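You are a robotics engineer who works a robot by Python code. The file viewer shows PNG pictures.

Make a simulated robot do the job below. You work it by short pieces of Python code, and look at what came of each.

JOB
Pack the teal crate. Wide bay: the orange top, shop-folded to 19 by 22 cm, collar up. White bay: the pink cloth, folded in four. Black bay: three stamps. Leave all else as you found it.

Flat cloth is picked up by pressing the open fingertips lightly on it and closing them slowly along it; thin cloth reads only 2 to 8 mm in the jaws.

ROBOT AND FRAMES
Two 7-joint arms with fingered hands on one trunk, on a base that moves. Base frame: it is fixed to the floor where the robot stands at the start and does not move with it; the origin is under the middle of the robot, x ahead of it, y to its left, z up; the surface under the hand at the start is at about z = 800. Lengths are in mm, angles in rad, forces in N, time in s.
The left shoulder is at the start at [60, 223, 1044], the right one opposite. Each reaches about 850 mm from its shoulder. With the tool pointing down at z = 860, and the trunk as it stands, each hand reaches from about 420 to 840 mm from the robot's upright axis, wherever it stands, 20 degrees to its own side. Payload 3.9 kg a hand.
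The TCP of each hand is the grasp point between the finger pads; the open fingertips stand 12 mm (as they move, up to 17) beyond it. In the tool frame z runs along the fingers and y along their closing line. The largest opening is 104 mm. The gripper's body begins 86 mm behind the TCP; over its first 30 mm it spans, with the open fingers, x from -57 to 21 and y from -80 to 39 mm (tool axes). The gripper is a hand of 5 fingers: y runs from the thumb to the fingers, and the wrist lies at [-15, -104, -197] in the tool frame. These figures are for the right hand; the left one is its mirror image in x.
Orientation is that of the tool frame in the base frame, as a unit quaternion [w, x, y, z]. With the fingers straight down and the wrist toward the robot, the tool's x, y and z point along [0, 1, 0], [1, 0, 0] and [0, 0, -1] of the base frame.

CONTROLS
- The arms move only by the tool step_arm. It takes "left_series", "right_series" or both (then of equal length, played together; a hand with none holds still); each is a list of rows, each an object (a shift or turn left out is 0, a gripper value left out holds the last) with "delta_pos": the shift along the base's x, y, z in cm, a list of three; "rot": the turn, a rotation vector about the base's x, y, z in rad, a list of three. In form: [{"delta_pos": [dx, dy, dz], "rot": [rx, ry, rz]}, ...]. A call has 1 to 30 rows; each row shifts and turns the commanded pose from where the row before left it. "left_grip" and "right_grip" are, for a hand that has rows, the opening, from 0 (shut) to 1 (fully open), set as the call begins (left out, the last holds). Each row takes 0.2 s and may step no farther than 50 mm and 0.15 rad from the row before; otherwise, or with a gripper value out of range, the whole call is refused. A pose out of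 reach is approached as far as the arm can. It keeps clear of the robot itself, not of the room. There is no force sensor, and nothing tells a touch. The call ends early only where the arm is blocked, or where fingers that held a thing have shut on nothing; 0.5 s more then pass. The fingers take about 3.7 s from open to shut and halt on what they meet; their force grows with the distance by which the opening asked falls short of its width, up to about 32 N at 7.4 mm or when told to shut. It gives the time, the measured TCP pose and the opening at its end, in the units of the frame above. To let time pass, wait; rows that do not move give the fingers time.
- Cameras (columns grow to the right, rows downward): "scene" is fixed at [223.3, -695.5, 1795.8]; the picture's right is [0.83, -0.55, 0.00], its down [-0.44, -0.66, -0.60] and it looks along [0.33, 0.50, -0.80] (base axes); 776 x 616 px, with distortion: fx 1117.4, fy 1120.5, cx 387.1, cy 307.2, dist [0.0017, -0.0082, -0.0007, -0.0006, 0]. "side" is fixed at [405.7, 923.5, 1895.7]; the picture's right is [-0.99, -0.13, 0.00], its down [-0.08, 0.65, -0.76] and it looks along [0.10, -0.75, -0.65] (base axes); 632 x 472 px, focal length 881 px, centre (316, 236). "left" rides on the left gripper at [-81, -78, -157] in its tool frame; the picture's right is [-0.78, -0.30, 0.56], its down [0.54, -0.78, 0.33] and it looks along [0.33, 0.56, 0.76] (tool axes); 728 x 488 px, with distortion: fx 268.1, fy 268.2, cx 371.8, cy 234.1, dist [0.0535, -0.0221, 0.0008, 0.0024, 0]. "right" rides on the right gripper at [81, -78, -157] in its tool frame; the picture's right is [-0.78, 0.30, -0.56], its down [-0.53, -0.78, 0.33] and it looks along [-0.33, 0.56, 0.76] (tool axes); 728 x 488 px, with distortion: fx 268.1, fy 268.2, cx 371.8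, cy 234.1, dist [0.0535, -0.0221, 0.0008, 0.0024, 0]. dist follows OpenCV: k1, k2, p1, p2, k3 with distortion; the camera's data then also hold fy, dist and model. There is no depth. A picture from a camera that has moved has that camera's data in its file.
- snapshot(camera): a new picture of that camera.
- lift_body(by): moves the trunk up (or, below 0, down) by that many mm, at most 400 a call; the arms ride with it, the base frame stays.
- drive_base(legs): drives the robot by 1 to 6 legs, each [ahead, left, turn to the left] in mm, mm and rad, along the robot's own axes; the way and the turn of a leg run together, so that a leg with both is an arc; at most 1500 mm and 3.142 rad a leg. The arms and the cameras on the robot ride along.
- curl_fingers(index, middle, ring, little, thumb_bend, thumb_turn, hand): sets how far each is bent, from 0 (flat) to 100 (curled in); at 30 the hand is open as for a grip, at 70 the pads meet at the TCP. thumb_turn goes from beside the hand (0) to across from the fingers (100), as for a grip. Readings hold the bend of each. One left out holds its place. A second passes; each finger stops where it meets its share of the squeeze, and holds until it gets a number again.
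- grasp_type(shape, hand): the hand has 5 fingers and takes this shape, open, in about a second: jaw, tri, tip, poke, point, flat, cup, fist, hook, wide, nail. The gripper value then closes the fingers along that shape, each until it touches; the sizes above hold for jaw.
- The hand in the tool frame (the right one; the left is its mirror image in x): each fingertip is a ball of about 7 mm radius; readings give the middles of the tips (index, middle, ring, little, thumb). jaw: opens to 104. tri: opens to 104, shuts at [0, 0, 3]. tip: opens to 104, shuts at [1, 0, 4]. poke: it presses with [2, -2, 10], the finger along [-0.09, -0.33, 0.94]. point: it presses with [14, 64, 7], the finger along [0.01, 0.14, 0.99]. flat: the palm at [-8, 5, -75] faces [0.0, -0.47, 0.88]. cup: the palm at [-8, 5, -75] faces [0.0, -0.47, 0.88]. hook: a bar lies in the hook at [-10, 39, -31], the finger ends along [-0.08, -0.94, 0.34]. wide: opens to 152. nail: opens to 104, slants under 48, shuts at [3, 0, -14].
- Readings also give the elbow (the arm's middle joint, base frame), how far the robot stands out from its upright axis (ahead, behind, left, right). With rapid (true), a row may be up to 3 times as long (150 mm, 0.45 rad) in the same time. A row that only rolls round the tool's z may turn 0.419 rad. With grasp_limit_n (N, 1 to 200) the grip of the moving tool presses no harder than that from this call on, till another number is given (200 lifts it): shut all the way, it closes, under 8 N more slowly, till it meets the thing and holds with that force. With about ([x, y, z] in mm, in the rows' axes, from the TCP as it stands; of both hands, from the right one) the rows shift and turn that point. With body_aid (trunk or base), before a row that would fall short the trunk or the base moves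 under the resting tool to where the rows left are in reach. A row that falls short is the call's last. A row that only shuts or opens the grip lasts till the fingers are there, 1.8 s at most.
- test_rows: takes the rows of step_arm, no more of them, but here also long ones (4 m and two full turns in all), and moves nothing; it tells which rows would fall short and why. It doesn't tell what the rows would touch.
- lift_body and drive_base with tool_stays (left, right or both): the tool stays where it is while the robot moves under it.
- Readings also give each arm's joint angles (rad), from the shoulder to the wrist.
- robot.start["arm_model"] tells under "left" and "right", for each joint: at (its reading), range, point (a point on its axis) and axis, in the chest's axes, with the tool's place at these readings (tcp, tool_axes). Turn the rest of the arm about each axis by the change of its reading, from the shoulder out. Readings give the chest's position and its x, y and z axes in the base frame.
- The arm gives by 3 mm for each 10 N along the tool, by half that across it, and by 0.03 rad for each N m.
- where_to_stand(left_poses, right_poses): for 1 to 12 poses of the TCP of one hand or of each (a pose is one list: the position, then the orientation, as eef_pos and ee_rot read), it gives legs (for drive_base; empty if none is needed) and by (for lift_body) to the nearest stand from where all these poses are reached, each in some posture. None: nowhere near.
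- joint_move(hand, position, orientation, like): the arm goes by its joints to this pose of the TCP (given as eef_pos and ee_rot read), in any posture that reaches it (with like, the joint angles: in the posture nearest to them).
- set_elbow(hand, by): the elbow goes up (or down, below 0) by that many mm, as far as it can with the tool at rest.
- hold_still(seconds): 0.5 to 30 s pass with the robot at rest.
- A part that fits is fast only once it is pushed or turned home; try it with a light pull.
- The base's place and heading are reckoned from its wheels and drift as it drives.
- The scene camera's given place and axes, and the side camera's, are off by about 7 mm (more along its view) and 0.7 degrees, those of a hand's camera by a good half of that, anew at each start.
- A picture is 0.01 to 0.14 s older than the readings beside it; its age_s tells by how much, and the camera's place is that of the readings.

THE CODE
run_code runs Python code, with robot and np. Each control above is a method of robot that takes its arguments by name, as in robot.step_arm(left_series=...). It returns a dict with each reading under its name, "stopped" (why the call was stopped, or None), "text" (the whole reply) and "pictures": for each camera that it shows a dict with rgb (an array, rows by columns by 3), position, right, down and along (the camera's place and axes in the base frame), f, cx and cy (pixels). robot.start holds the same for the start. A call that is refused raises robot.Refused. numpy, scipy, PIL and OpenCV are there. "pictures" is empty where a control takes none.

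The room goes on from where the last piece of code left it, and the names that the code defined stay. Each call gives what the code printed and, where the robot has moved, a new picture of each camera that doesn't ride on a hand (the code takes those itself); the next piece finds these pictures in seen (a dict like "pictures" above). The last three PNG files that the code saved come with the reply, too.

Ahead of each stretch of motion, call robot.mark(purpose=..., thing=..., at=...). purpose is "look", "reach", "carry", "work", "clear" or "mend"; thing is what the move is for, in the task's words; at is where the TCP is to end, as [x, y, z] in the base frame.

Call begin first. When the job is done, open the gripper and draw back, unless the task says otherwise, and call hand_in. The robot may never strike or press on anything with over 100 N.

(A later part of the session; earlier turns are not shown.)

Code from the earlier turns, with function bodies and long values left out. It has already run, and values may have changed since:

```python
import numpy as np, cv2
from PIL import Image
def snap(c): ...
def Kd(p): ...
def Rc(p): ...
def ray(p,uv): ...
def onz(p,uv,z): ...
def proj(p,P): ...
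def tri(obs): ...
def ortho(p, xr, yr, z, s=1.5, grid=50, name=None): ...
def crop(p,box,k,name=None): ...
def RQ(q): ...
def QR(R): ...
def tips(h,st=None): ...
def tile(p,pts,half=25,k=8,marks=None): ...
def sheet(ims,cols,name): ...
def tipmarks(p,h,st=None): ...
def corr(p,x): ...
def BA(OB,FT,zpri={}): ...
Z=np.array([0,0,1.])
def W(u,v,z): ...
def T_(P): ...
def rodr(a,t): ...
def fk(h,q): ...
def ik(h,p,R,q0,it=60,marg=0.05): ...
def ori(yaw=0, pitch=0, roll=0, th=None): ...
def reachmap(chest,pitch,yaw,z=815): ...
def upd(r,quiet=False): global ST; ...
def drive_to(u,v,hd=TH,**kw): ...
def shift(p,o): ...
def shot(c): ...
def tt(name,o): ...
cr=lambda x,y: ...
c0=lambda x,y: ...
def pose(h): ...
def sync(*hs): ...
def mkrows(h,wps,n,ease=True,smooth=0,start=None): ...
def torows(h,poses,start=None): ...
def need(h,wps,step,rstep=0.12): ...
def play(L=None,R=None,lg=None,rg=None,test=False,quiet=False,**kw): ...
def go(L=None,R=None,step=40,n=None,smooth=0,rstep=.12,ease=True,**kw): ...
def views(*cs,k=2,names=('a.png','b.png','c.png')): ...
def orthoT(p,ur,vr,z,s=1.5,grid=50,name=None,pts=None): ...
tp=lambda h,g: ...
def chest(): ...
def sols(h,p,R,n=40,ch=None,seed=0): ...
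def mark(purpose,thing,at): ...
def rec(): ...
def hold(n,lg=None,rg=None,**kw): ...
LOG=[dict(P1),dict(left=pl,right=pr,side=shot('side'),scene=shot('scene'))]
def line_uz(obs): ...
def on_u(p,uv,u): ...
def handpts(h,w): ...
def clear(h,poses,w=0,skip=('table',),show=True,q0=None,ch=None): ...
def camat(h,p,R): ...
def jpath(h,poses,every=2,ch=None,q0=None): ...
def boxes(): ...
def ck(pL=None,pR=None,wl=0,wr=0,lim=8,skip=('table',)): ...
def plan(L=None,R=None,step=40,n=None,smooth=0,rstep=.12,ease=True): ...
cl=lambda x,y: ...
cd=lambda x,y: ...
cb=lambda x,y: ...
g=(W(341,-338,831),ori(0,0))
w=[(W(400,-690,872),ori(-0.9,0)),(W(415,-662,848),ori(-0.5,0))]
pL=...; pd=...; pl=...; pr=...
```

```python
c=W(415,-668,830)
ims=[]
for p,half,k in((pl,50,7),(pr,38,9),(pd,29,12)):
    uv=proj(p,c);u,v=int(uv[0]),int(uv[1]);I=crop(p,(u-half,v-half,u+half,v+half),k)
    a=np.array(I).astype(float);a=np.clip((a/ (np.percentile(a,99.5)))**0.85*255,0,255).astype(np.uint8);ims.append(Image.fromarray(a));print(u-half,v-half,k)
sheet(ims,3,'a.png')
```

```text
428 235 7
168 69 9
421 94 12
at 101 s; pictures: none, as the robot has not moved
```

View /workdir/runs/start0/a.png

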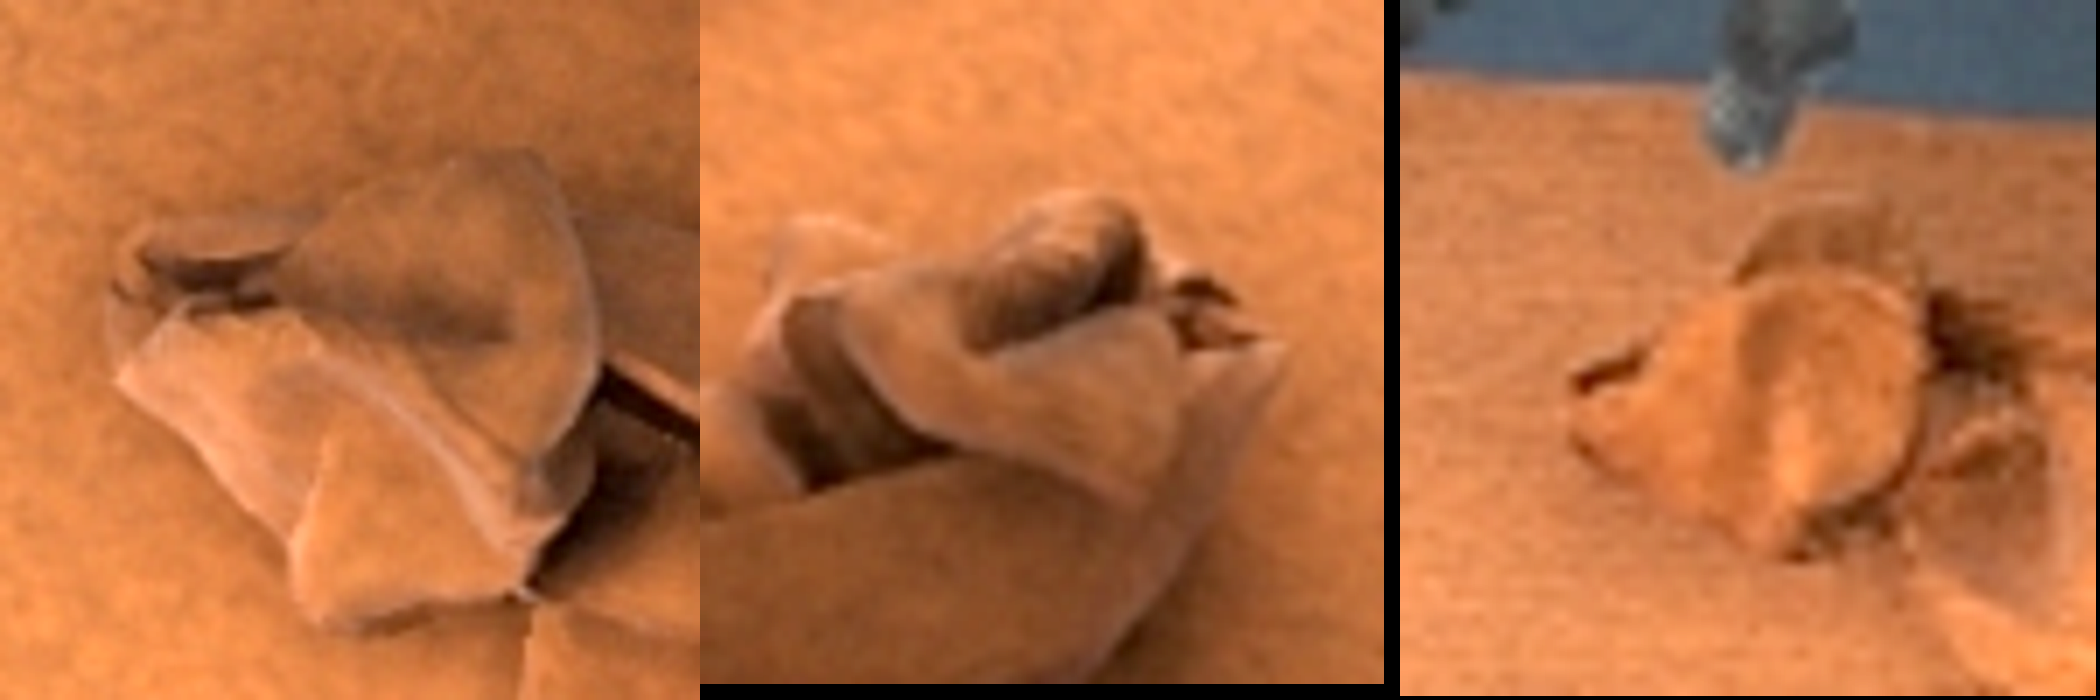

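```python
zl=lambda x,y:(428+x/7-.5,235+y/7-.5);zr=lambda x,y:(168+(x-700)/9-.5,69+y/9-.5);zd=lambda x,y:(421+(x-1400)/12-.5,94+y/12-.5)
tt('A',[(pl,zl(525,152)),(pr,zr(1135,497)),(pd,zd(1860,200))])
tt('B',[(pl,zl(320,628)),(pr,zr(800,222)),(pd,zd(1790,555))])
tt('C',[(pl,zl(120,378)),(pr,zr(1110,205)),(pd,zd(1572,420))])
tt('D',[(pl,zl(525,500)),(pr,zr(830,290)),(pd,zd(1915,400))])
tt('E',[(pl,zl(285,255)),(pr,zr(1165,315))])
tt('F',[(pl,zl(140,235)),(pr,zr(1283,347))])
def stereo(pa,pb,ur,vr,zs=np.arange(801,862,2.),s=1.0,win=11):
    best=None
    cs=[]
    for z in zs:
        A,B=[np.array(orthoT(p,ur,vr,z,s=s,grid=0)).astype(np.float32).mean(2) for p in(pa,pb)]
        f=lambda X:cv2.blur(X,(win,win))
        A=np.log(A+10);B=np.log(B+10);A=A-cv2.GaussianBlur(A,(0,0),5);B=B-cv2.GaussianBlur(B,(0,0),5)
        cs.append(f(A*B)/np.sqrt(f(A*A)*f(B*B)+1e-9))
    cs=np.array(cs);return zs[cs.argmax(0)],cs.max(0)
Hh,cc=stereo(pl,pr,(330,470),(-720,-600),s=1.5,win=15)
print('      ',np.arange(-605,-720,-10))
for i in range(7,Hh.shape[0],15):print(round(470-i/1.5),' '.join('%4d'%(Hh[i,j]-800) if cc[i,j]>.5 else '   .' for j in range(7,Hh.shape[1],15)))
```

```text
A uvz [ 403.9 -697.6  847.6] [2.9, 1.7, 1.5]
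B uvz [ 405.6 -635.2  813.9] [1.4, 2.5, 2.8]
C uvz [ 441.8 -647.8  824.8] [2.0, 3.1, 4.0]
D uvz [ 390.1 -661.1  834.9] [2.8, 4.6, 5.1]
E uvz [ 424.9 -673.6  841.2] [0.1, 0.1]
F uvz [ 450.4 -666.8  819.7] [0.4, 0.4]
       [-605 -615 -625 -635 -645 -655 -665 -675 -685 -695 -705 -715]
465   45    .    .    1    .    .    .    3    .    .    .    3
455   37    .   57    .    .   11    .    .    3    .   21    .
445    .    .    3    .    .    .    .   25    .    1    .    .
435   25    1    .    .    3    1    7    .    .    .    .    .
425    1    .    .    .   31    .    .    .   57    .    .    1
415   57    .    .    .    .    .   45   43   13    .    .    .
405   15    .   43   21    .    .   47   49   51    .   21    .
395   11   43   61    .    .    .    .   39   43   43   17    3
385    1   15    3    3    .   13   21   37   35   19    .    .
375    7    5    5    5    .   23   27    .   35   19   15    .
365    7    5   11    9    .   23   23    .   33   17   15    .
355    7   13   11    .    .   17   23    .    1   15    .    .
345    .   15   17   19   21   57    .   31   13   13    .    .
335    .   17   41    .    .    .    .   29   13    .    .    .
at 101 s; pictures: none, as the robot has not moved
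```

```python
g=(W(409,-684,841),ori(-0.2,0))
pL,_=plan([(g[0]+40*Z,g[1]),g],step=25,smooth=1)
mark('reach','orange top',g[0])
if ck(pL,None,45):
    play(pL,None,lg=0.4)
    hold(2,lg=0);rec()
    w=[(W(425,-680,868),None),(W(470,-668,872),ori(-0.2,0))]
    pL,_=plan(w,step=20,smooth=1)
    if ck(pL,None):
        mark('work','orange top',w[-1][0])
        play(pL,None)
        pd=shot('side');pl,pr=views('left','right');crop(pd,(340,50,580,200),5,'c.png')
```

```text
left clear {'shelf': (97, 0, 2)} ikerr 0.5 jmarg 0.5
t 102.7 stopped None
  left uvz [ 409.2 -684.9  842.3] w 41.6 q [ 1.15  0.1  -1.66  1.57  0.49 -1.31  1.43] elb [ 268.5 -349.8 1086. ]
  right uvz [ 351.6 -900.9  960.2] w 61.9 q [ 1.35  1.5  -1.57  2.21  1.12 -0.8   0.49] elb [   27.6 -1139.7  1215. ]
t 105.0 stopped None
  left uvz [ 408.6 -685.   842.4] w 0.0 q [ 1.15  0.1  -1.66  1.57  0.49 -1.31  1.43] elb [ 268.5 -349.8 1086. ]
  right uvz [ 351.6 -901.2  960.2] w 61.9 q [ 1.35  1.5  -1.57  2.21  1.12 -0.8   0.49] elb [   27.6 -1139.7  1215. ]
left 0.0 [69.0, 70.0, 72.0, 72.0, 70.0, 100.0] [[-7.0, 3.5, 3.9], [6.6, 4.4, 3.4], [27.3, 0.1, 0.1], [42.4, 2.4, -12.2], [1.2, -7.9, 4.5]]
right 61.9 [46.0, 46.0, 46.0, 46.0, 46.0, 100.0] [[5.6, 37.4, 4.3], [-11.5, 38.7, 3.4], [-26.6, 37.7, 0.7], [-41.7, 40.8, -11.6], [-0.5, -39.2, 3.1]]
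left clear {'shelf': (101, 4, 20)} ikerr 0.5 jmarg 0.51
t 107.3 stopped None
  left uvz [ 469.9 -668.7  873.5] w 0.0 q [ 1.23  0.12 -1.6   1.44  0.61 -1.22  1.28] elb [ 278.9 -344.5 1111. ]
  right uvz [ 351.7 -901.2  960.2] w 61.9 q [ 1.35  1.5  -1.57  2.21  1.12 -0.8   0.49] elb [   27.6 -1139.7  1215. ]
at 107 s; pictures: scene, side, a.png, b.png, c.png
```

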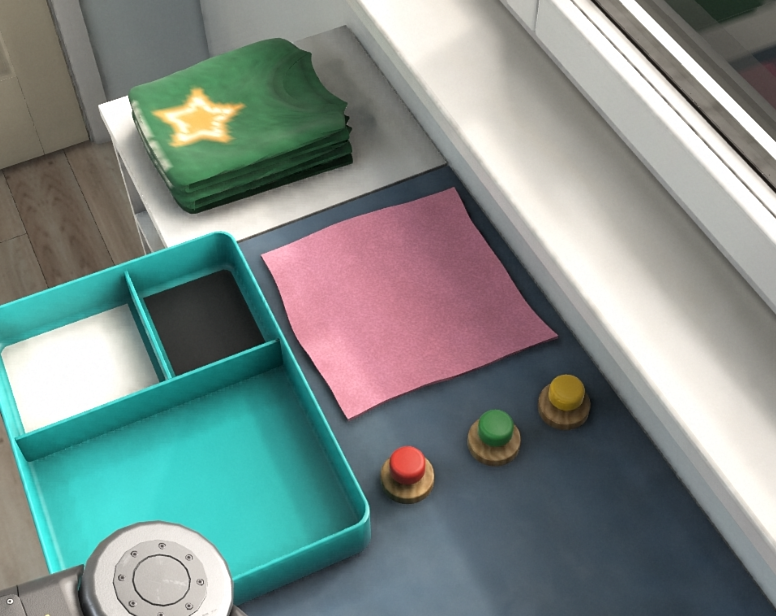

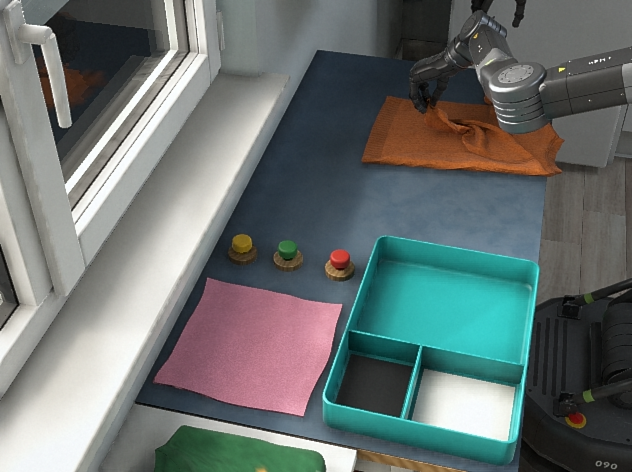

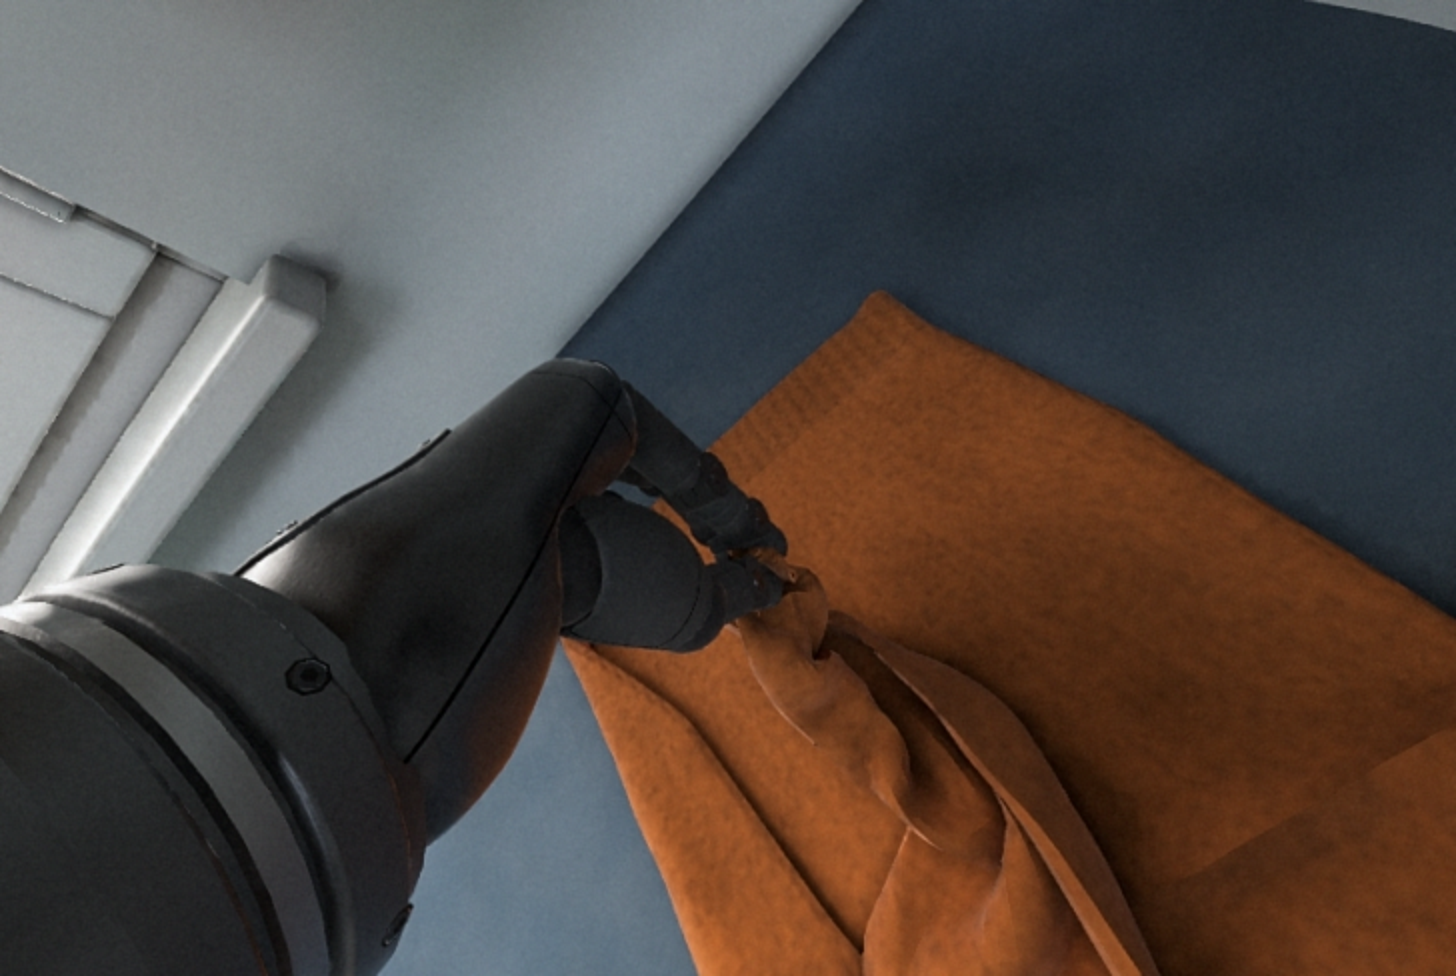

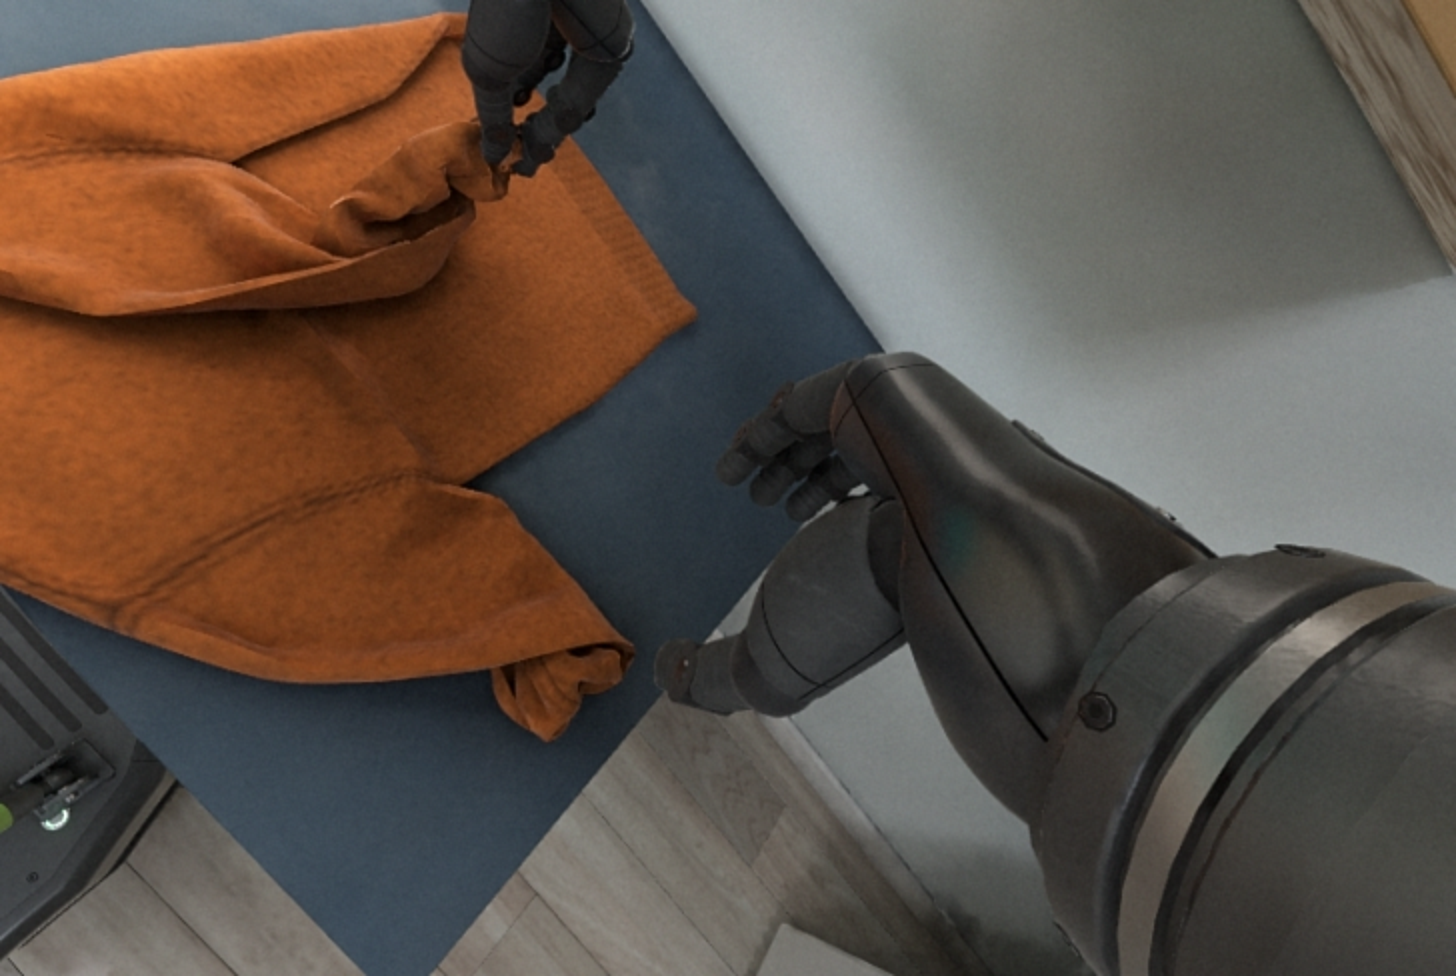

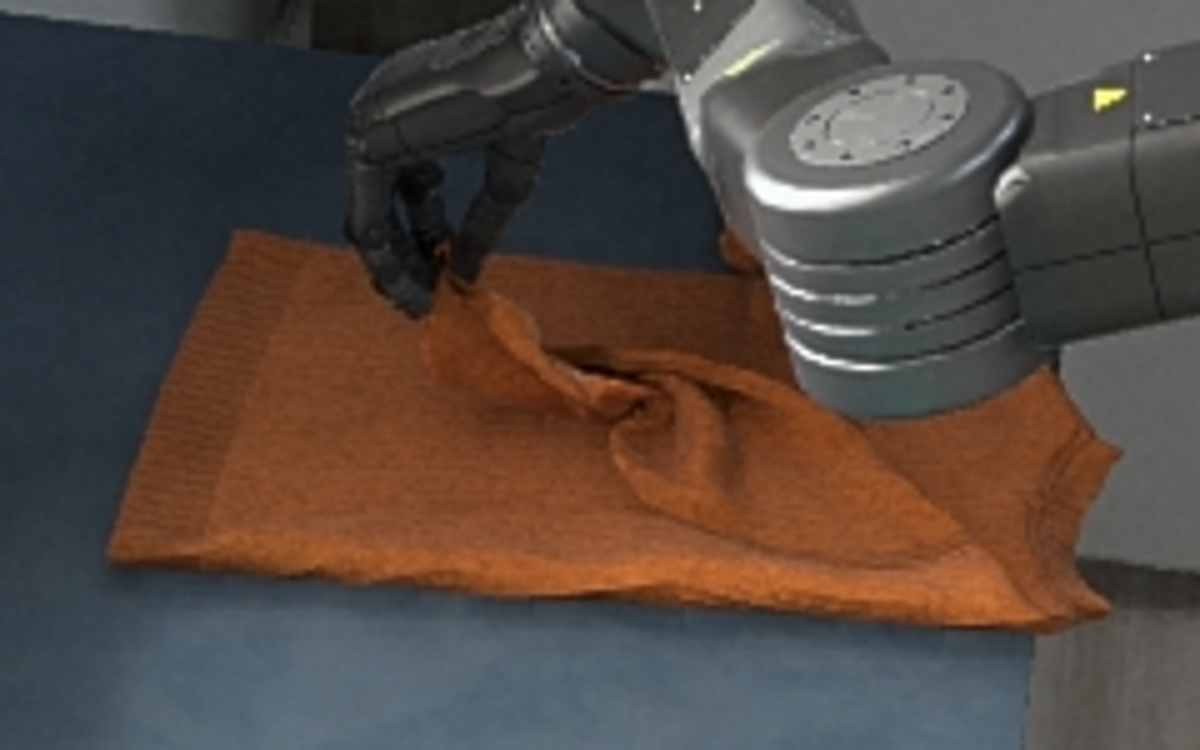

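```python
w=[(W(497,-656,855),ori(-0.2,-0.1)),(W(512,-650,832),ori(-0.2,-0.2))]
pL,_=plan(w,step=18,smooth=1)
if ck(pL,None):
    mark('work','orange top',w[-1][0])
    play(pL,None)
    pd=shot('side');pl,pr=views('left','right');crop(pd,(340,50,580,200),5,'c.png')
```

```text
left clear {'shelf': (57, 4, 20)} ikerr 0.5 jmarg 0.41
t 108.7 stopped None
  left uvz [ 512.4 -650.8  833.1] w 0.0 q [ 1.21  0.01 -1.54  1.01  0.88 -1.1   0.92] elb [ 278.3 -379.8 1106. ]
  right uvz [ 352.  -901.4  960. ] w 61.9 q [ 1.35  1.5  -1.57  2.21  1.12 -0.8   0.49] elb [   27.6 -1139.7  1215. ]
at 109 s; pictures: scene, side, a.png, b.png, c.png
```

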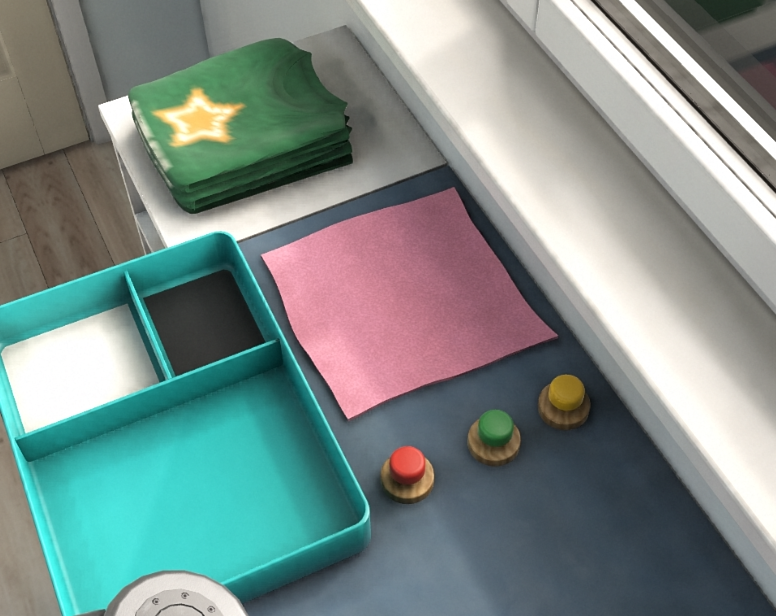

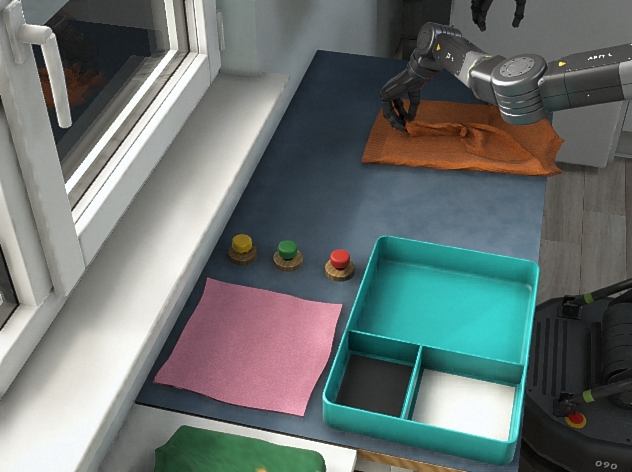

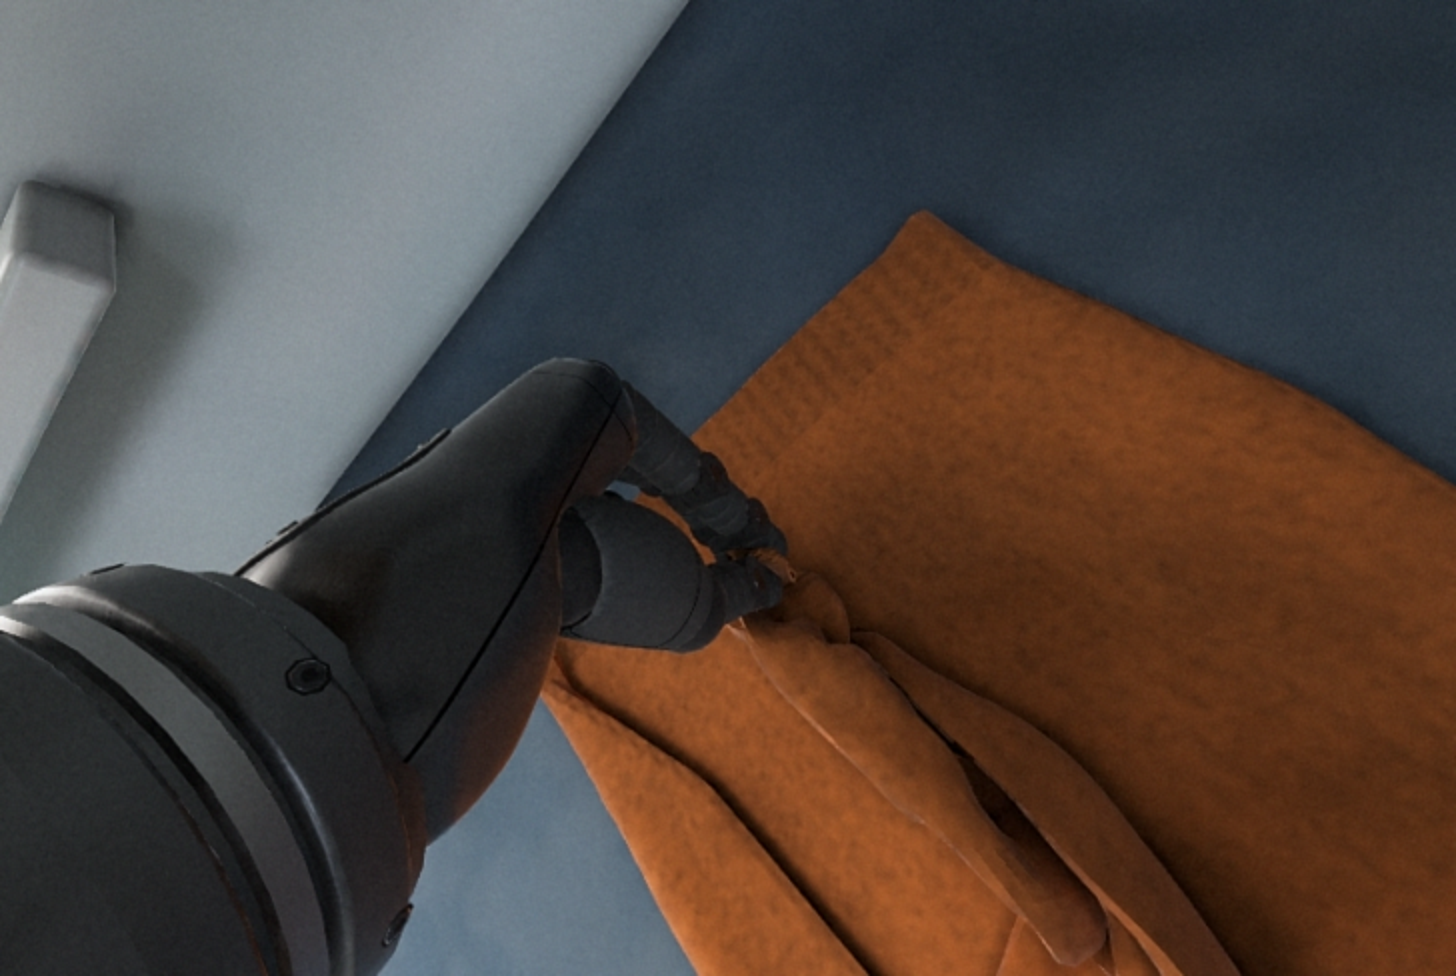

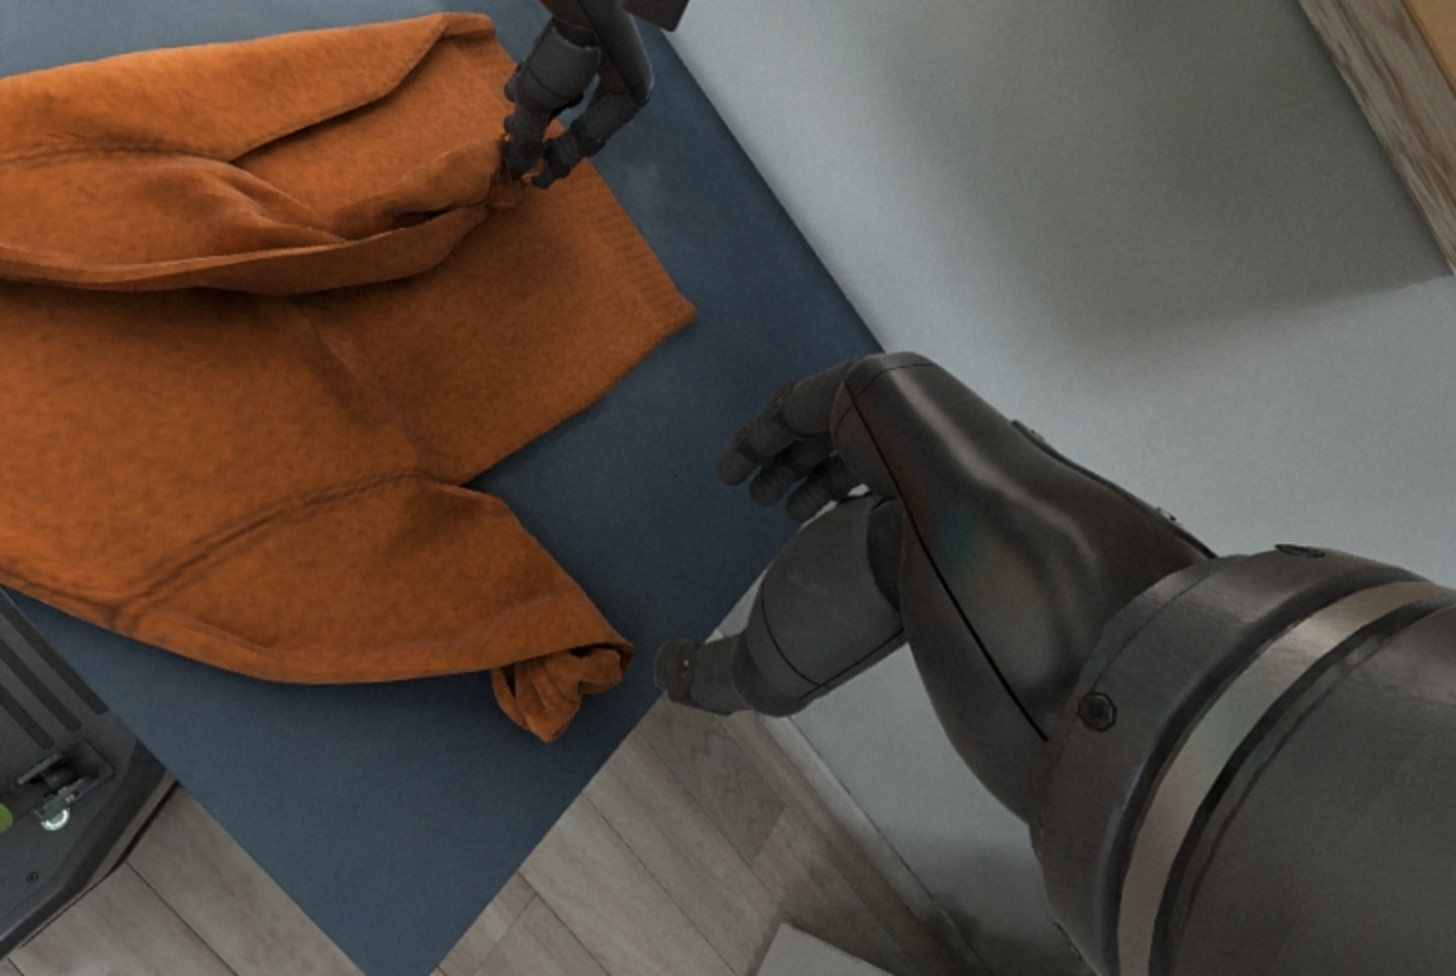

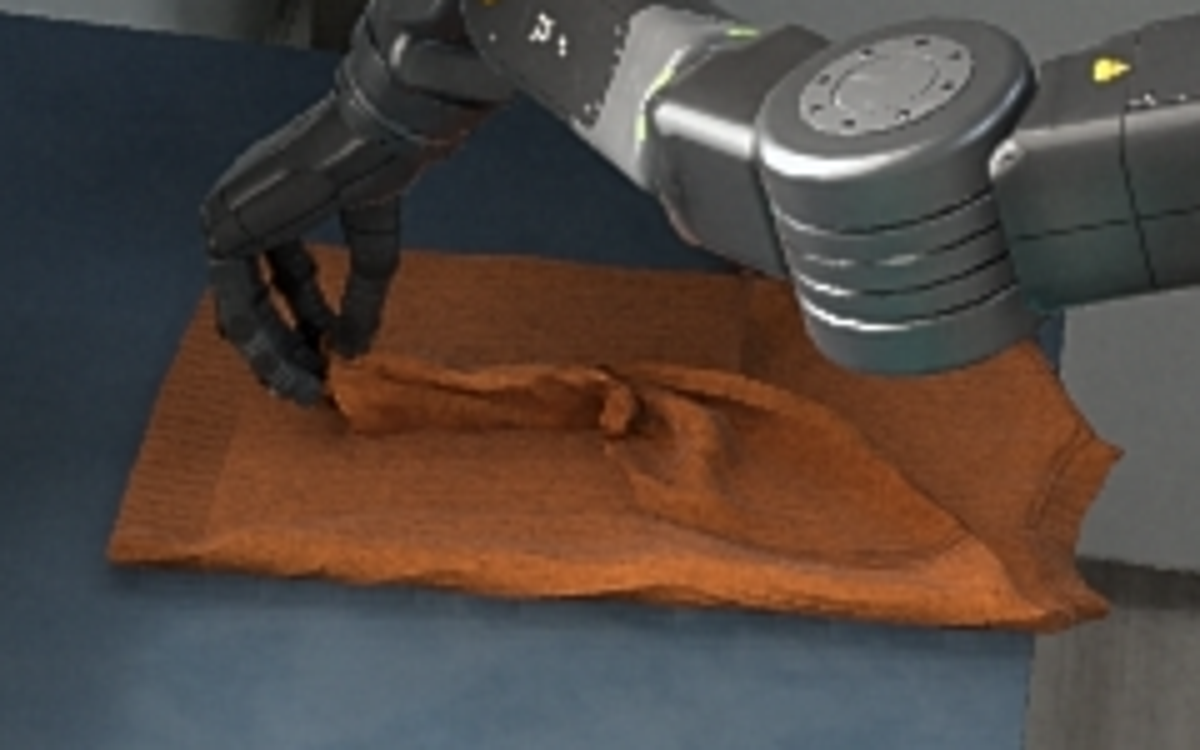

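```python
mark('clear','orange top',W(530,-600,875))
hold(1,lg=0.4)
w=[(W(516,-645,865),ori(-0.3,-0.1)),(W(550,-530,885),ori(-1.15,0))]
pL,_=plan(w,step=35,smooth=1)
if ck(pL,None,45):
    mark('reach','orange top',W(560,-528,818))
    play(pL,None,lg=0.4)
    pd=shot('side');pl,pr=views('left','right');LOG.append(dict(left=pl,right=pr,side=pd))
    sheet([orthoT(p,(380,620),(-720,-480),815,s=2.5,grid=20) for p in (pl,pr,pd)],3,'c.png')
```

```text
t 110.0 stopped None
  left uvz [ 512.3 -650.5  833.3] w 42.3 q [ 1.21  0.01 -1.54  1.02  0.88 -1.1   0.92] elb [ 278.3 -379.8 1106. ]
  right uvz [ 352.  -901.2  960.1] w 61.9 q [ 1.35  1.5  -1.57  2.21  1.12 -0.8   0.49] elb [   27.6 -1139.7  1215. ]
left clear {'shelf': (39, 2, 20), 'sill': (117, 9, 0)} ikerr 0.1 jmarg 0.45
t 112.7 stopped None
  left uvz [ 550.1 -530.4  886.5] w 42.3 q [ 1.24  0.36 -1.38  1.03  1.65 -0.92 -0.67] elb [ 266.8 -265.3 1124. ]
  right uvz [ 351.9 -901.1  960.1] w 61.9 q [ 1.35  1.5  -1.57  2.21  1.13 -0.8   0.49] elb [   27.6 -1139.7  1214. ]
at 113 s; pictures: scene, side, a.png, b.png, c.png
```

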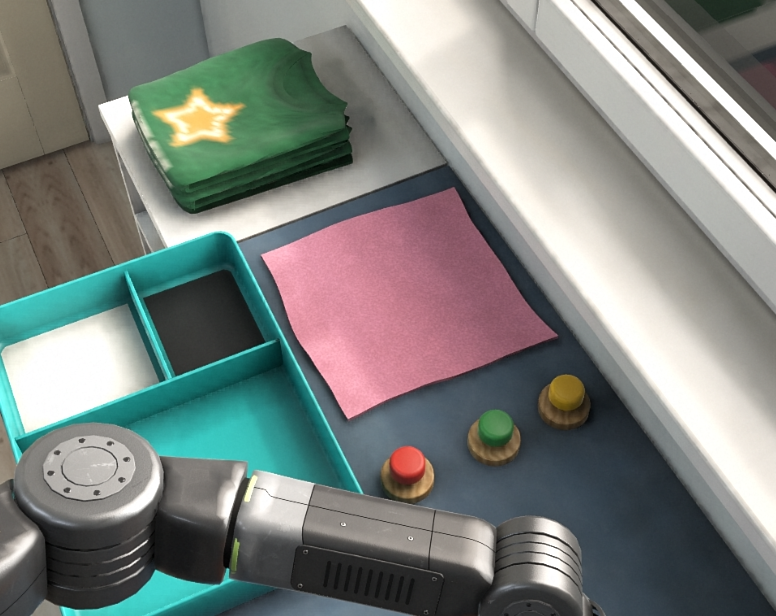

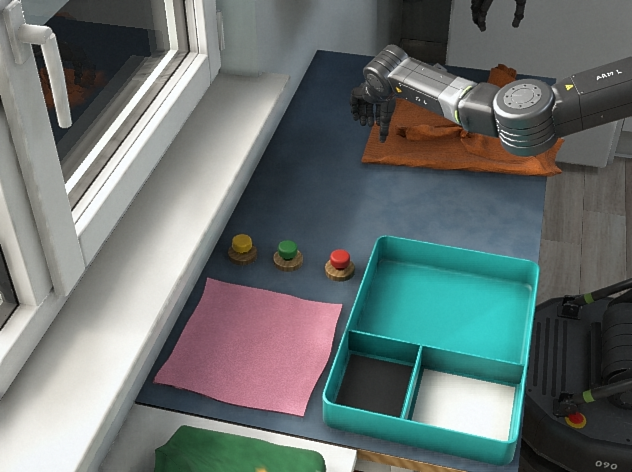

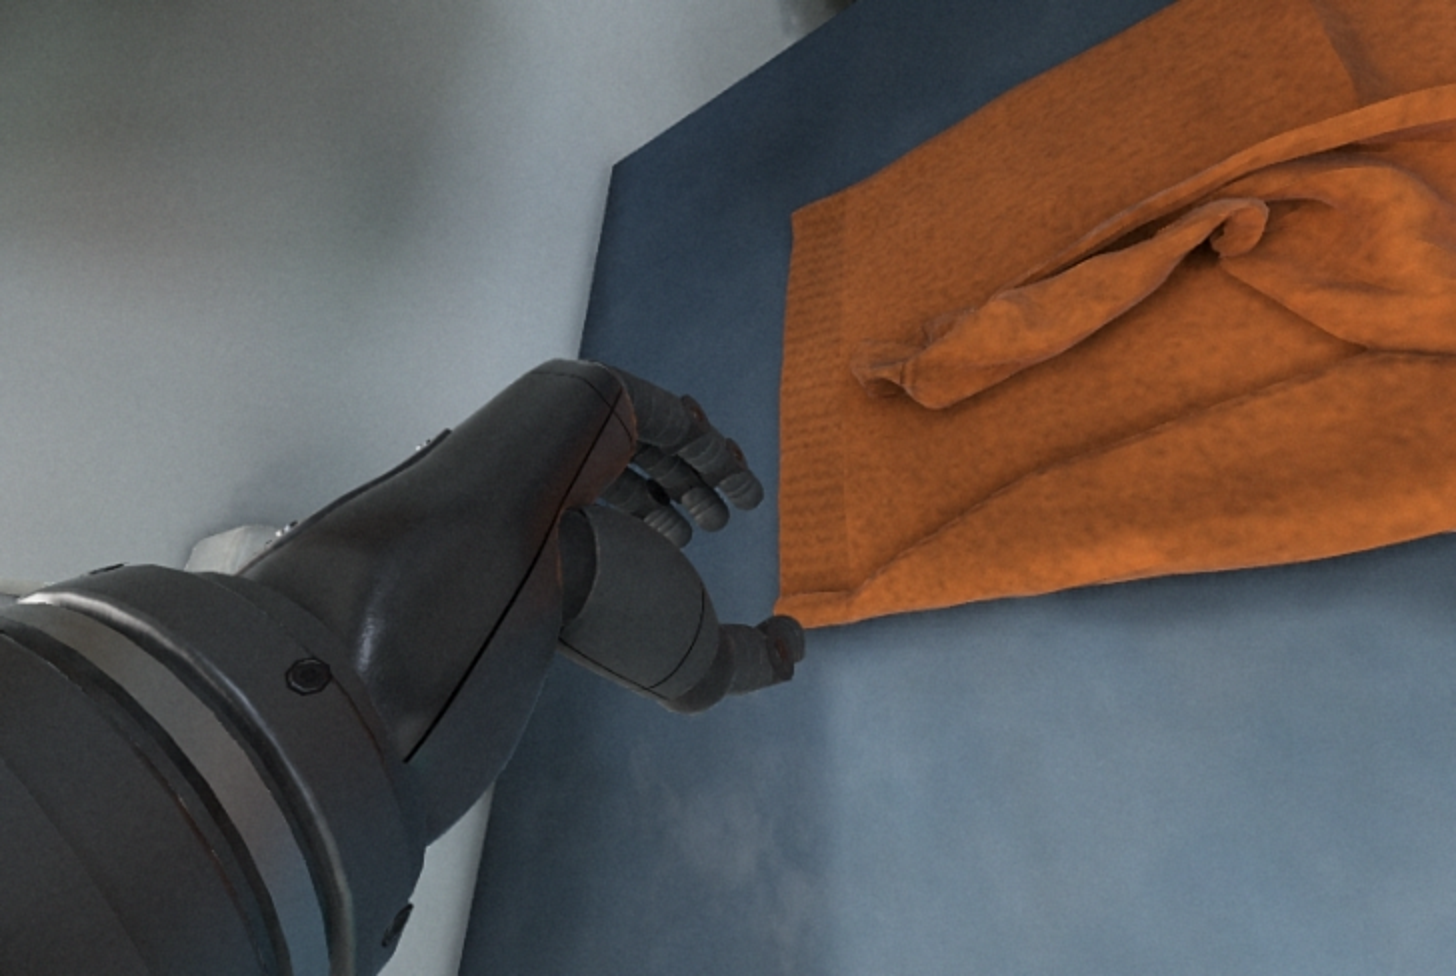

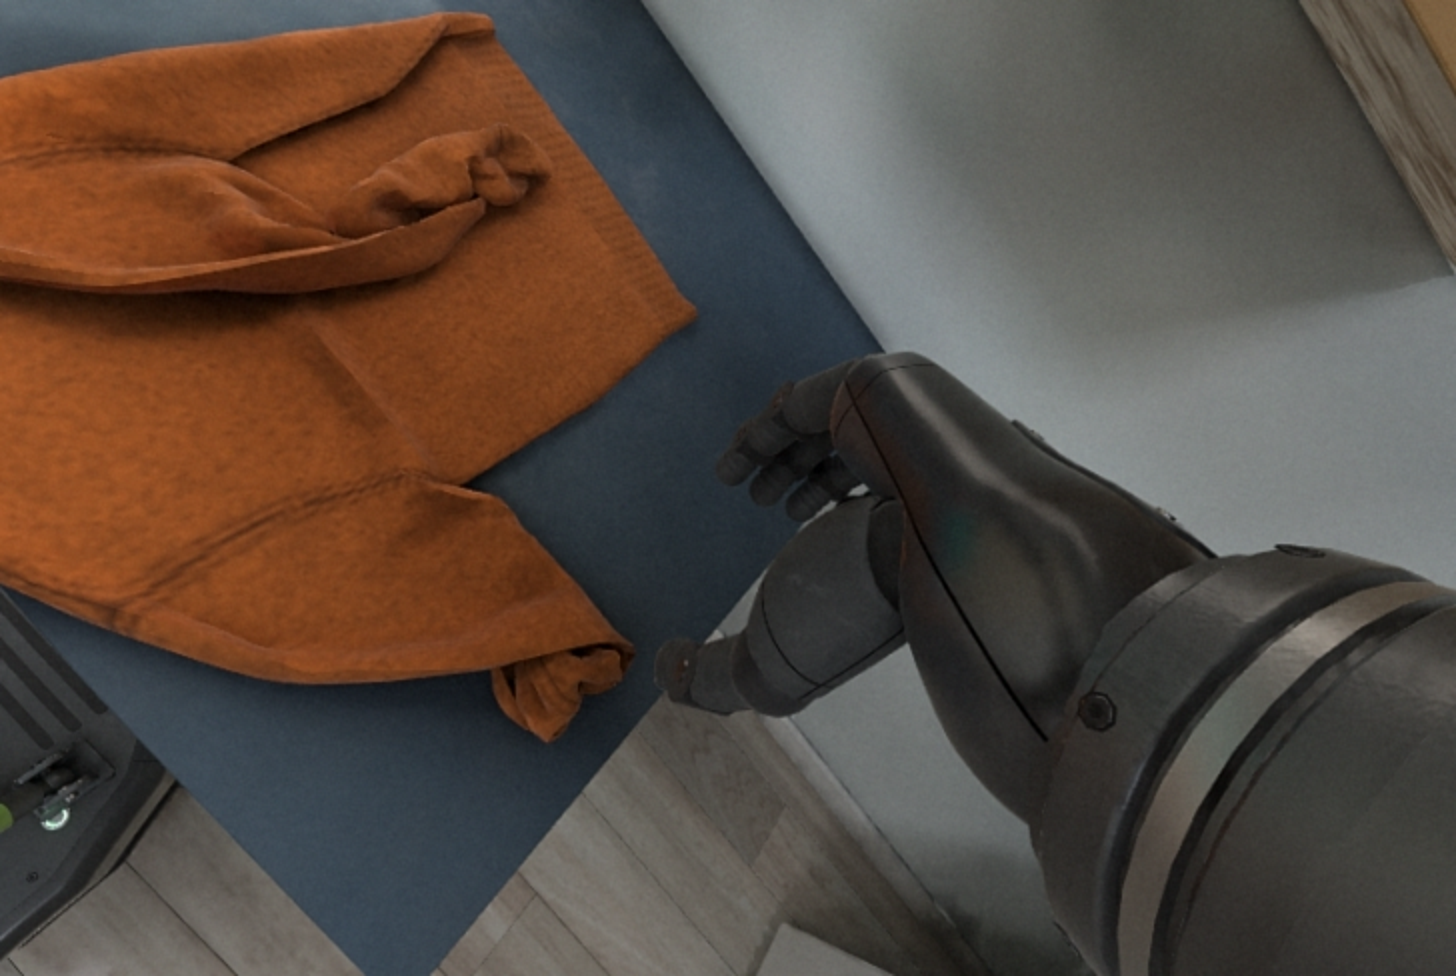

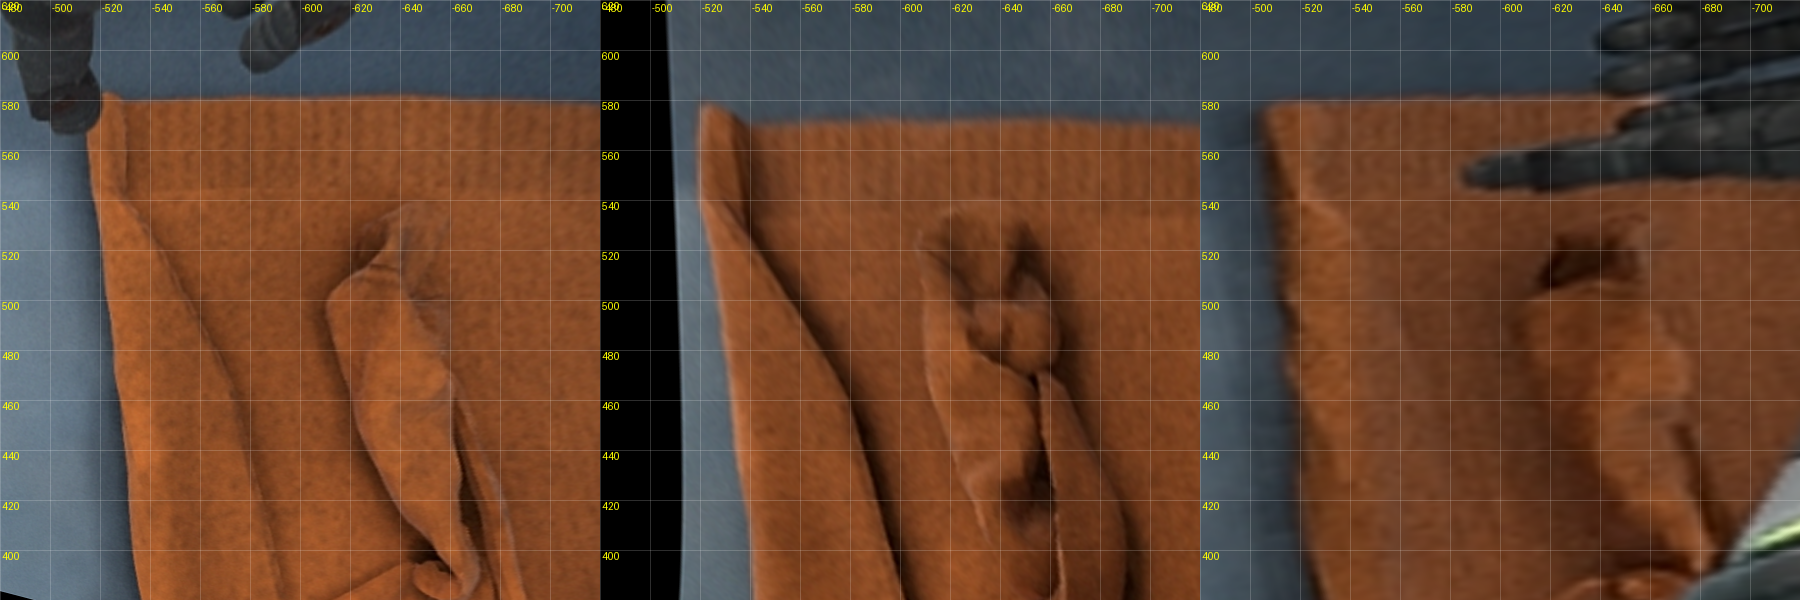

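```python
g=(W(556,-527,815.5),ori(-1.35,0))
pL,_=plan([(g[0]+25*Z,g[1]),g],step=25,smooth=1)
mark('reach','orange top',g[0])
if ck(pL,None,40):
    play(pL,None,lg=0.3)
    hold(2,lg=0);rec()
    w=[(W(557,-540,838),ori(-1.35,-0.1)),(W(559,-570,842),ori(-1.35,-0.25)),(W(560,-590,828),ori(-1.35,-0.35))]
    pL,_=plan(w,step=16,smooth=1)
    if ck(pL,None):
        mark('work','orange top',w[-1][0])
        play(pL,None)
        pd=shot('side');pl,pr=views('left','right')
        sheet([orthoT(p,(330,620),(-720,-480),812,s=2.5,grid=20) for p in (pl,pr,pd)],3,'c.png')
```

```text
left clear {'sill': (118, 1, 1)} ikerr 0.1 jmarg 0.54
t 113.9 stopped None
  left uvz [ 555.8 -527.5  816.3] w 31.1 q [ 1.15  0.18 -1.28  0.6   1.78 -1.02 -1.21] elb [ 269.4 -325.5 1093. ]
  right uvz [ 352.  -901.2  960.1] w 61.9 q [ 1.35  1.5  -1.57  2.21  1.12 -0.8   0.49] elb [   27.6 -1139.7  1214. ]
t 116.3 stopped None
  left uvz [ 555.9 -527.5  816.8] w 0.0 q [ 1.15  0.18 -1.28  0.6   1.78 -1.02 -1.21] elb [ 269.5 -326.5 1093. ]
  right uvz [ 351.9 -901.1  960.1] w 61.9 q [ 1.35  1.5  -1.57  2.21  1.12 -0.8   0.49] elb [   27.6 -1139.7  1214. ]
left 0.0 [67.0, 71.0, 72.0, 72.0, 70.0, 100.0] [[-7.2, 8.1, 5.4], [12.2, 2.1, 5.0], [26.6, -1.2, 0.7], [42.8, 2.0, -12.8], [0.4, -1.8, 3.8]]
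right 61.9 [46.0, 46.0, 46.0, 46.0, 46.0, 100.0] [[5.6, 37.4, 4.3], [-11.5, 38.7, 3.4], [-26.6, 37.7, 0.7], [-41.7, 40.8, -11.6], [-0.5, -39.2, 3.1]]
left clear {'shelf': (47, 6, 20), 'sill': (115, 3, 2)} ikerr 14.5 jmarg 0.09
left hand would fall short: row 6, 7 (row 6: the arm is stretched; short by 12.0 mm and 0.052 rad; the last pose is in reach with the trunk moved by -50.0 mm; with body_aid the robot looks for a place from which the rows are in reach)
left
at 116 s; pictures: scene, side
```

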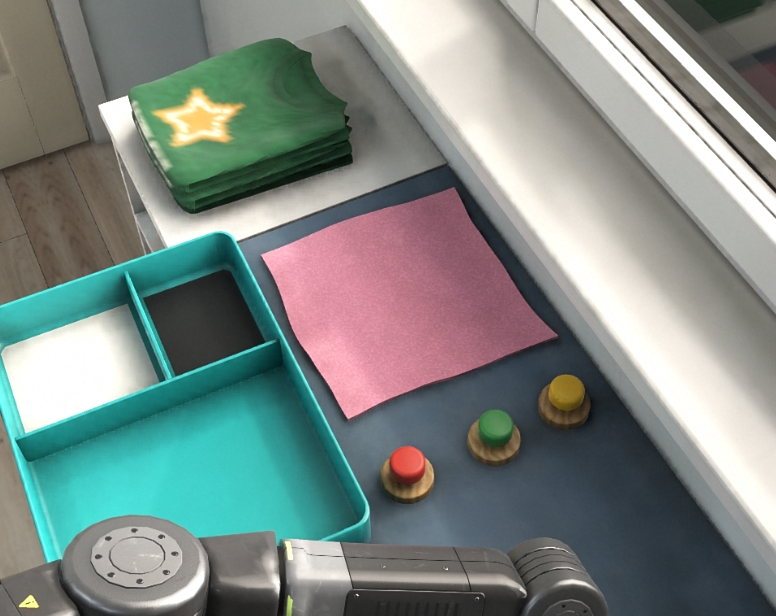

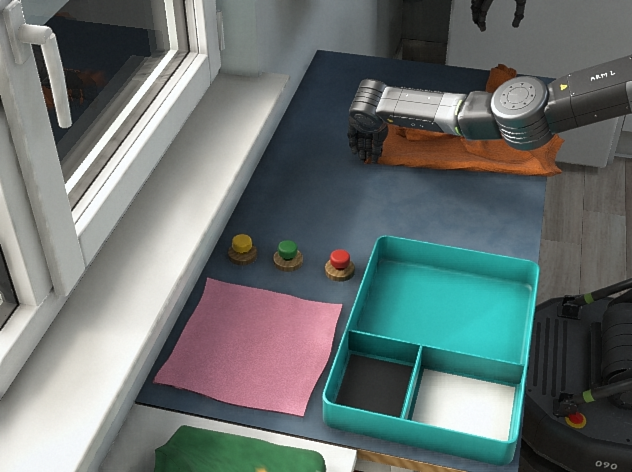

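```python
w=[(W(557,-540,838),ori(-1.32,-0.07,0.05)),(W(559,-570,842),ori(-1.28,-0.18,0.1)),(W(560,-590,828),ori(-1.25,-0.25,0.12))]
print('wrist',T_(w[-1][0]+w[-1][1].apply([15,-104,-197])))
pL,_=plan(w,step=16,smooth=1)
if ck(pL,None):
    mark('work','orange top',w[-1][0])
    play(pL,None)
    pd=shot('side');pl,pr=views('left','right')
    sheet([orthoT(p,(330,620),(-720,-480),812,s=2.5,grid=20) for p in (pl,pr,pd)],3,'c.png')
```

```text
wrist [ 535.4 -543.5 1045. ]
left clear {'shelf': (56, 6, 20)} ikerr 0.3 jmarg 0.37
t 118.5 stopped None
  left uvz [ 560.1 -590.   830. ] w 0.0 q [ 1.26 -0.01 -1.51  0.6   1.52 -0.97 -0.77] elb [ 283.6 -389.2 1122. ]
  right uvz [ 351.9 -900.8  960.2] w 61.9 q [ 1.35  1.5  -1.57  2.21  1.12 -0.8   0.49] elb [   27.6 -1139.7  1215. ]
at 119 s; pictures: scene, side, a.png, b.png, c.png
```

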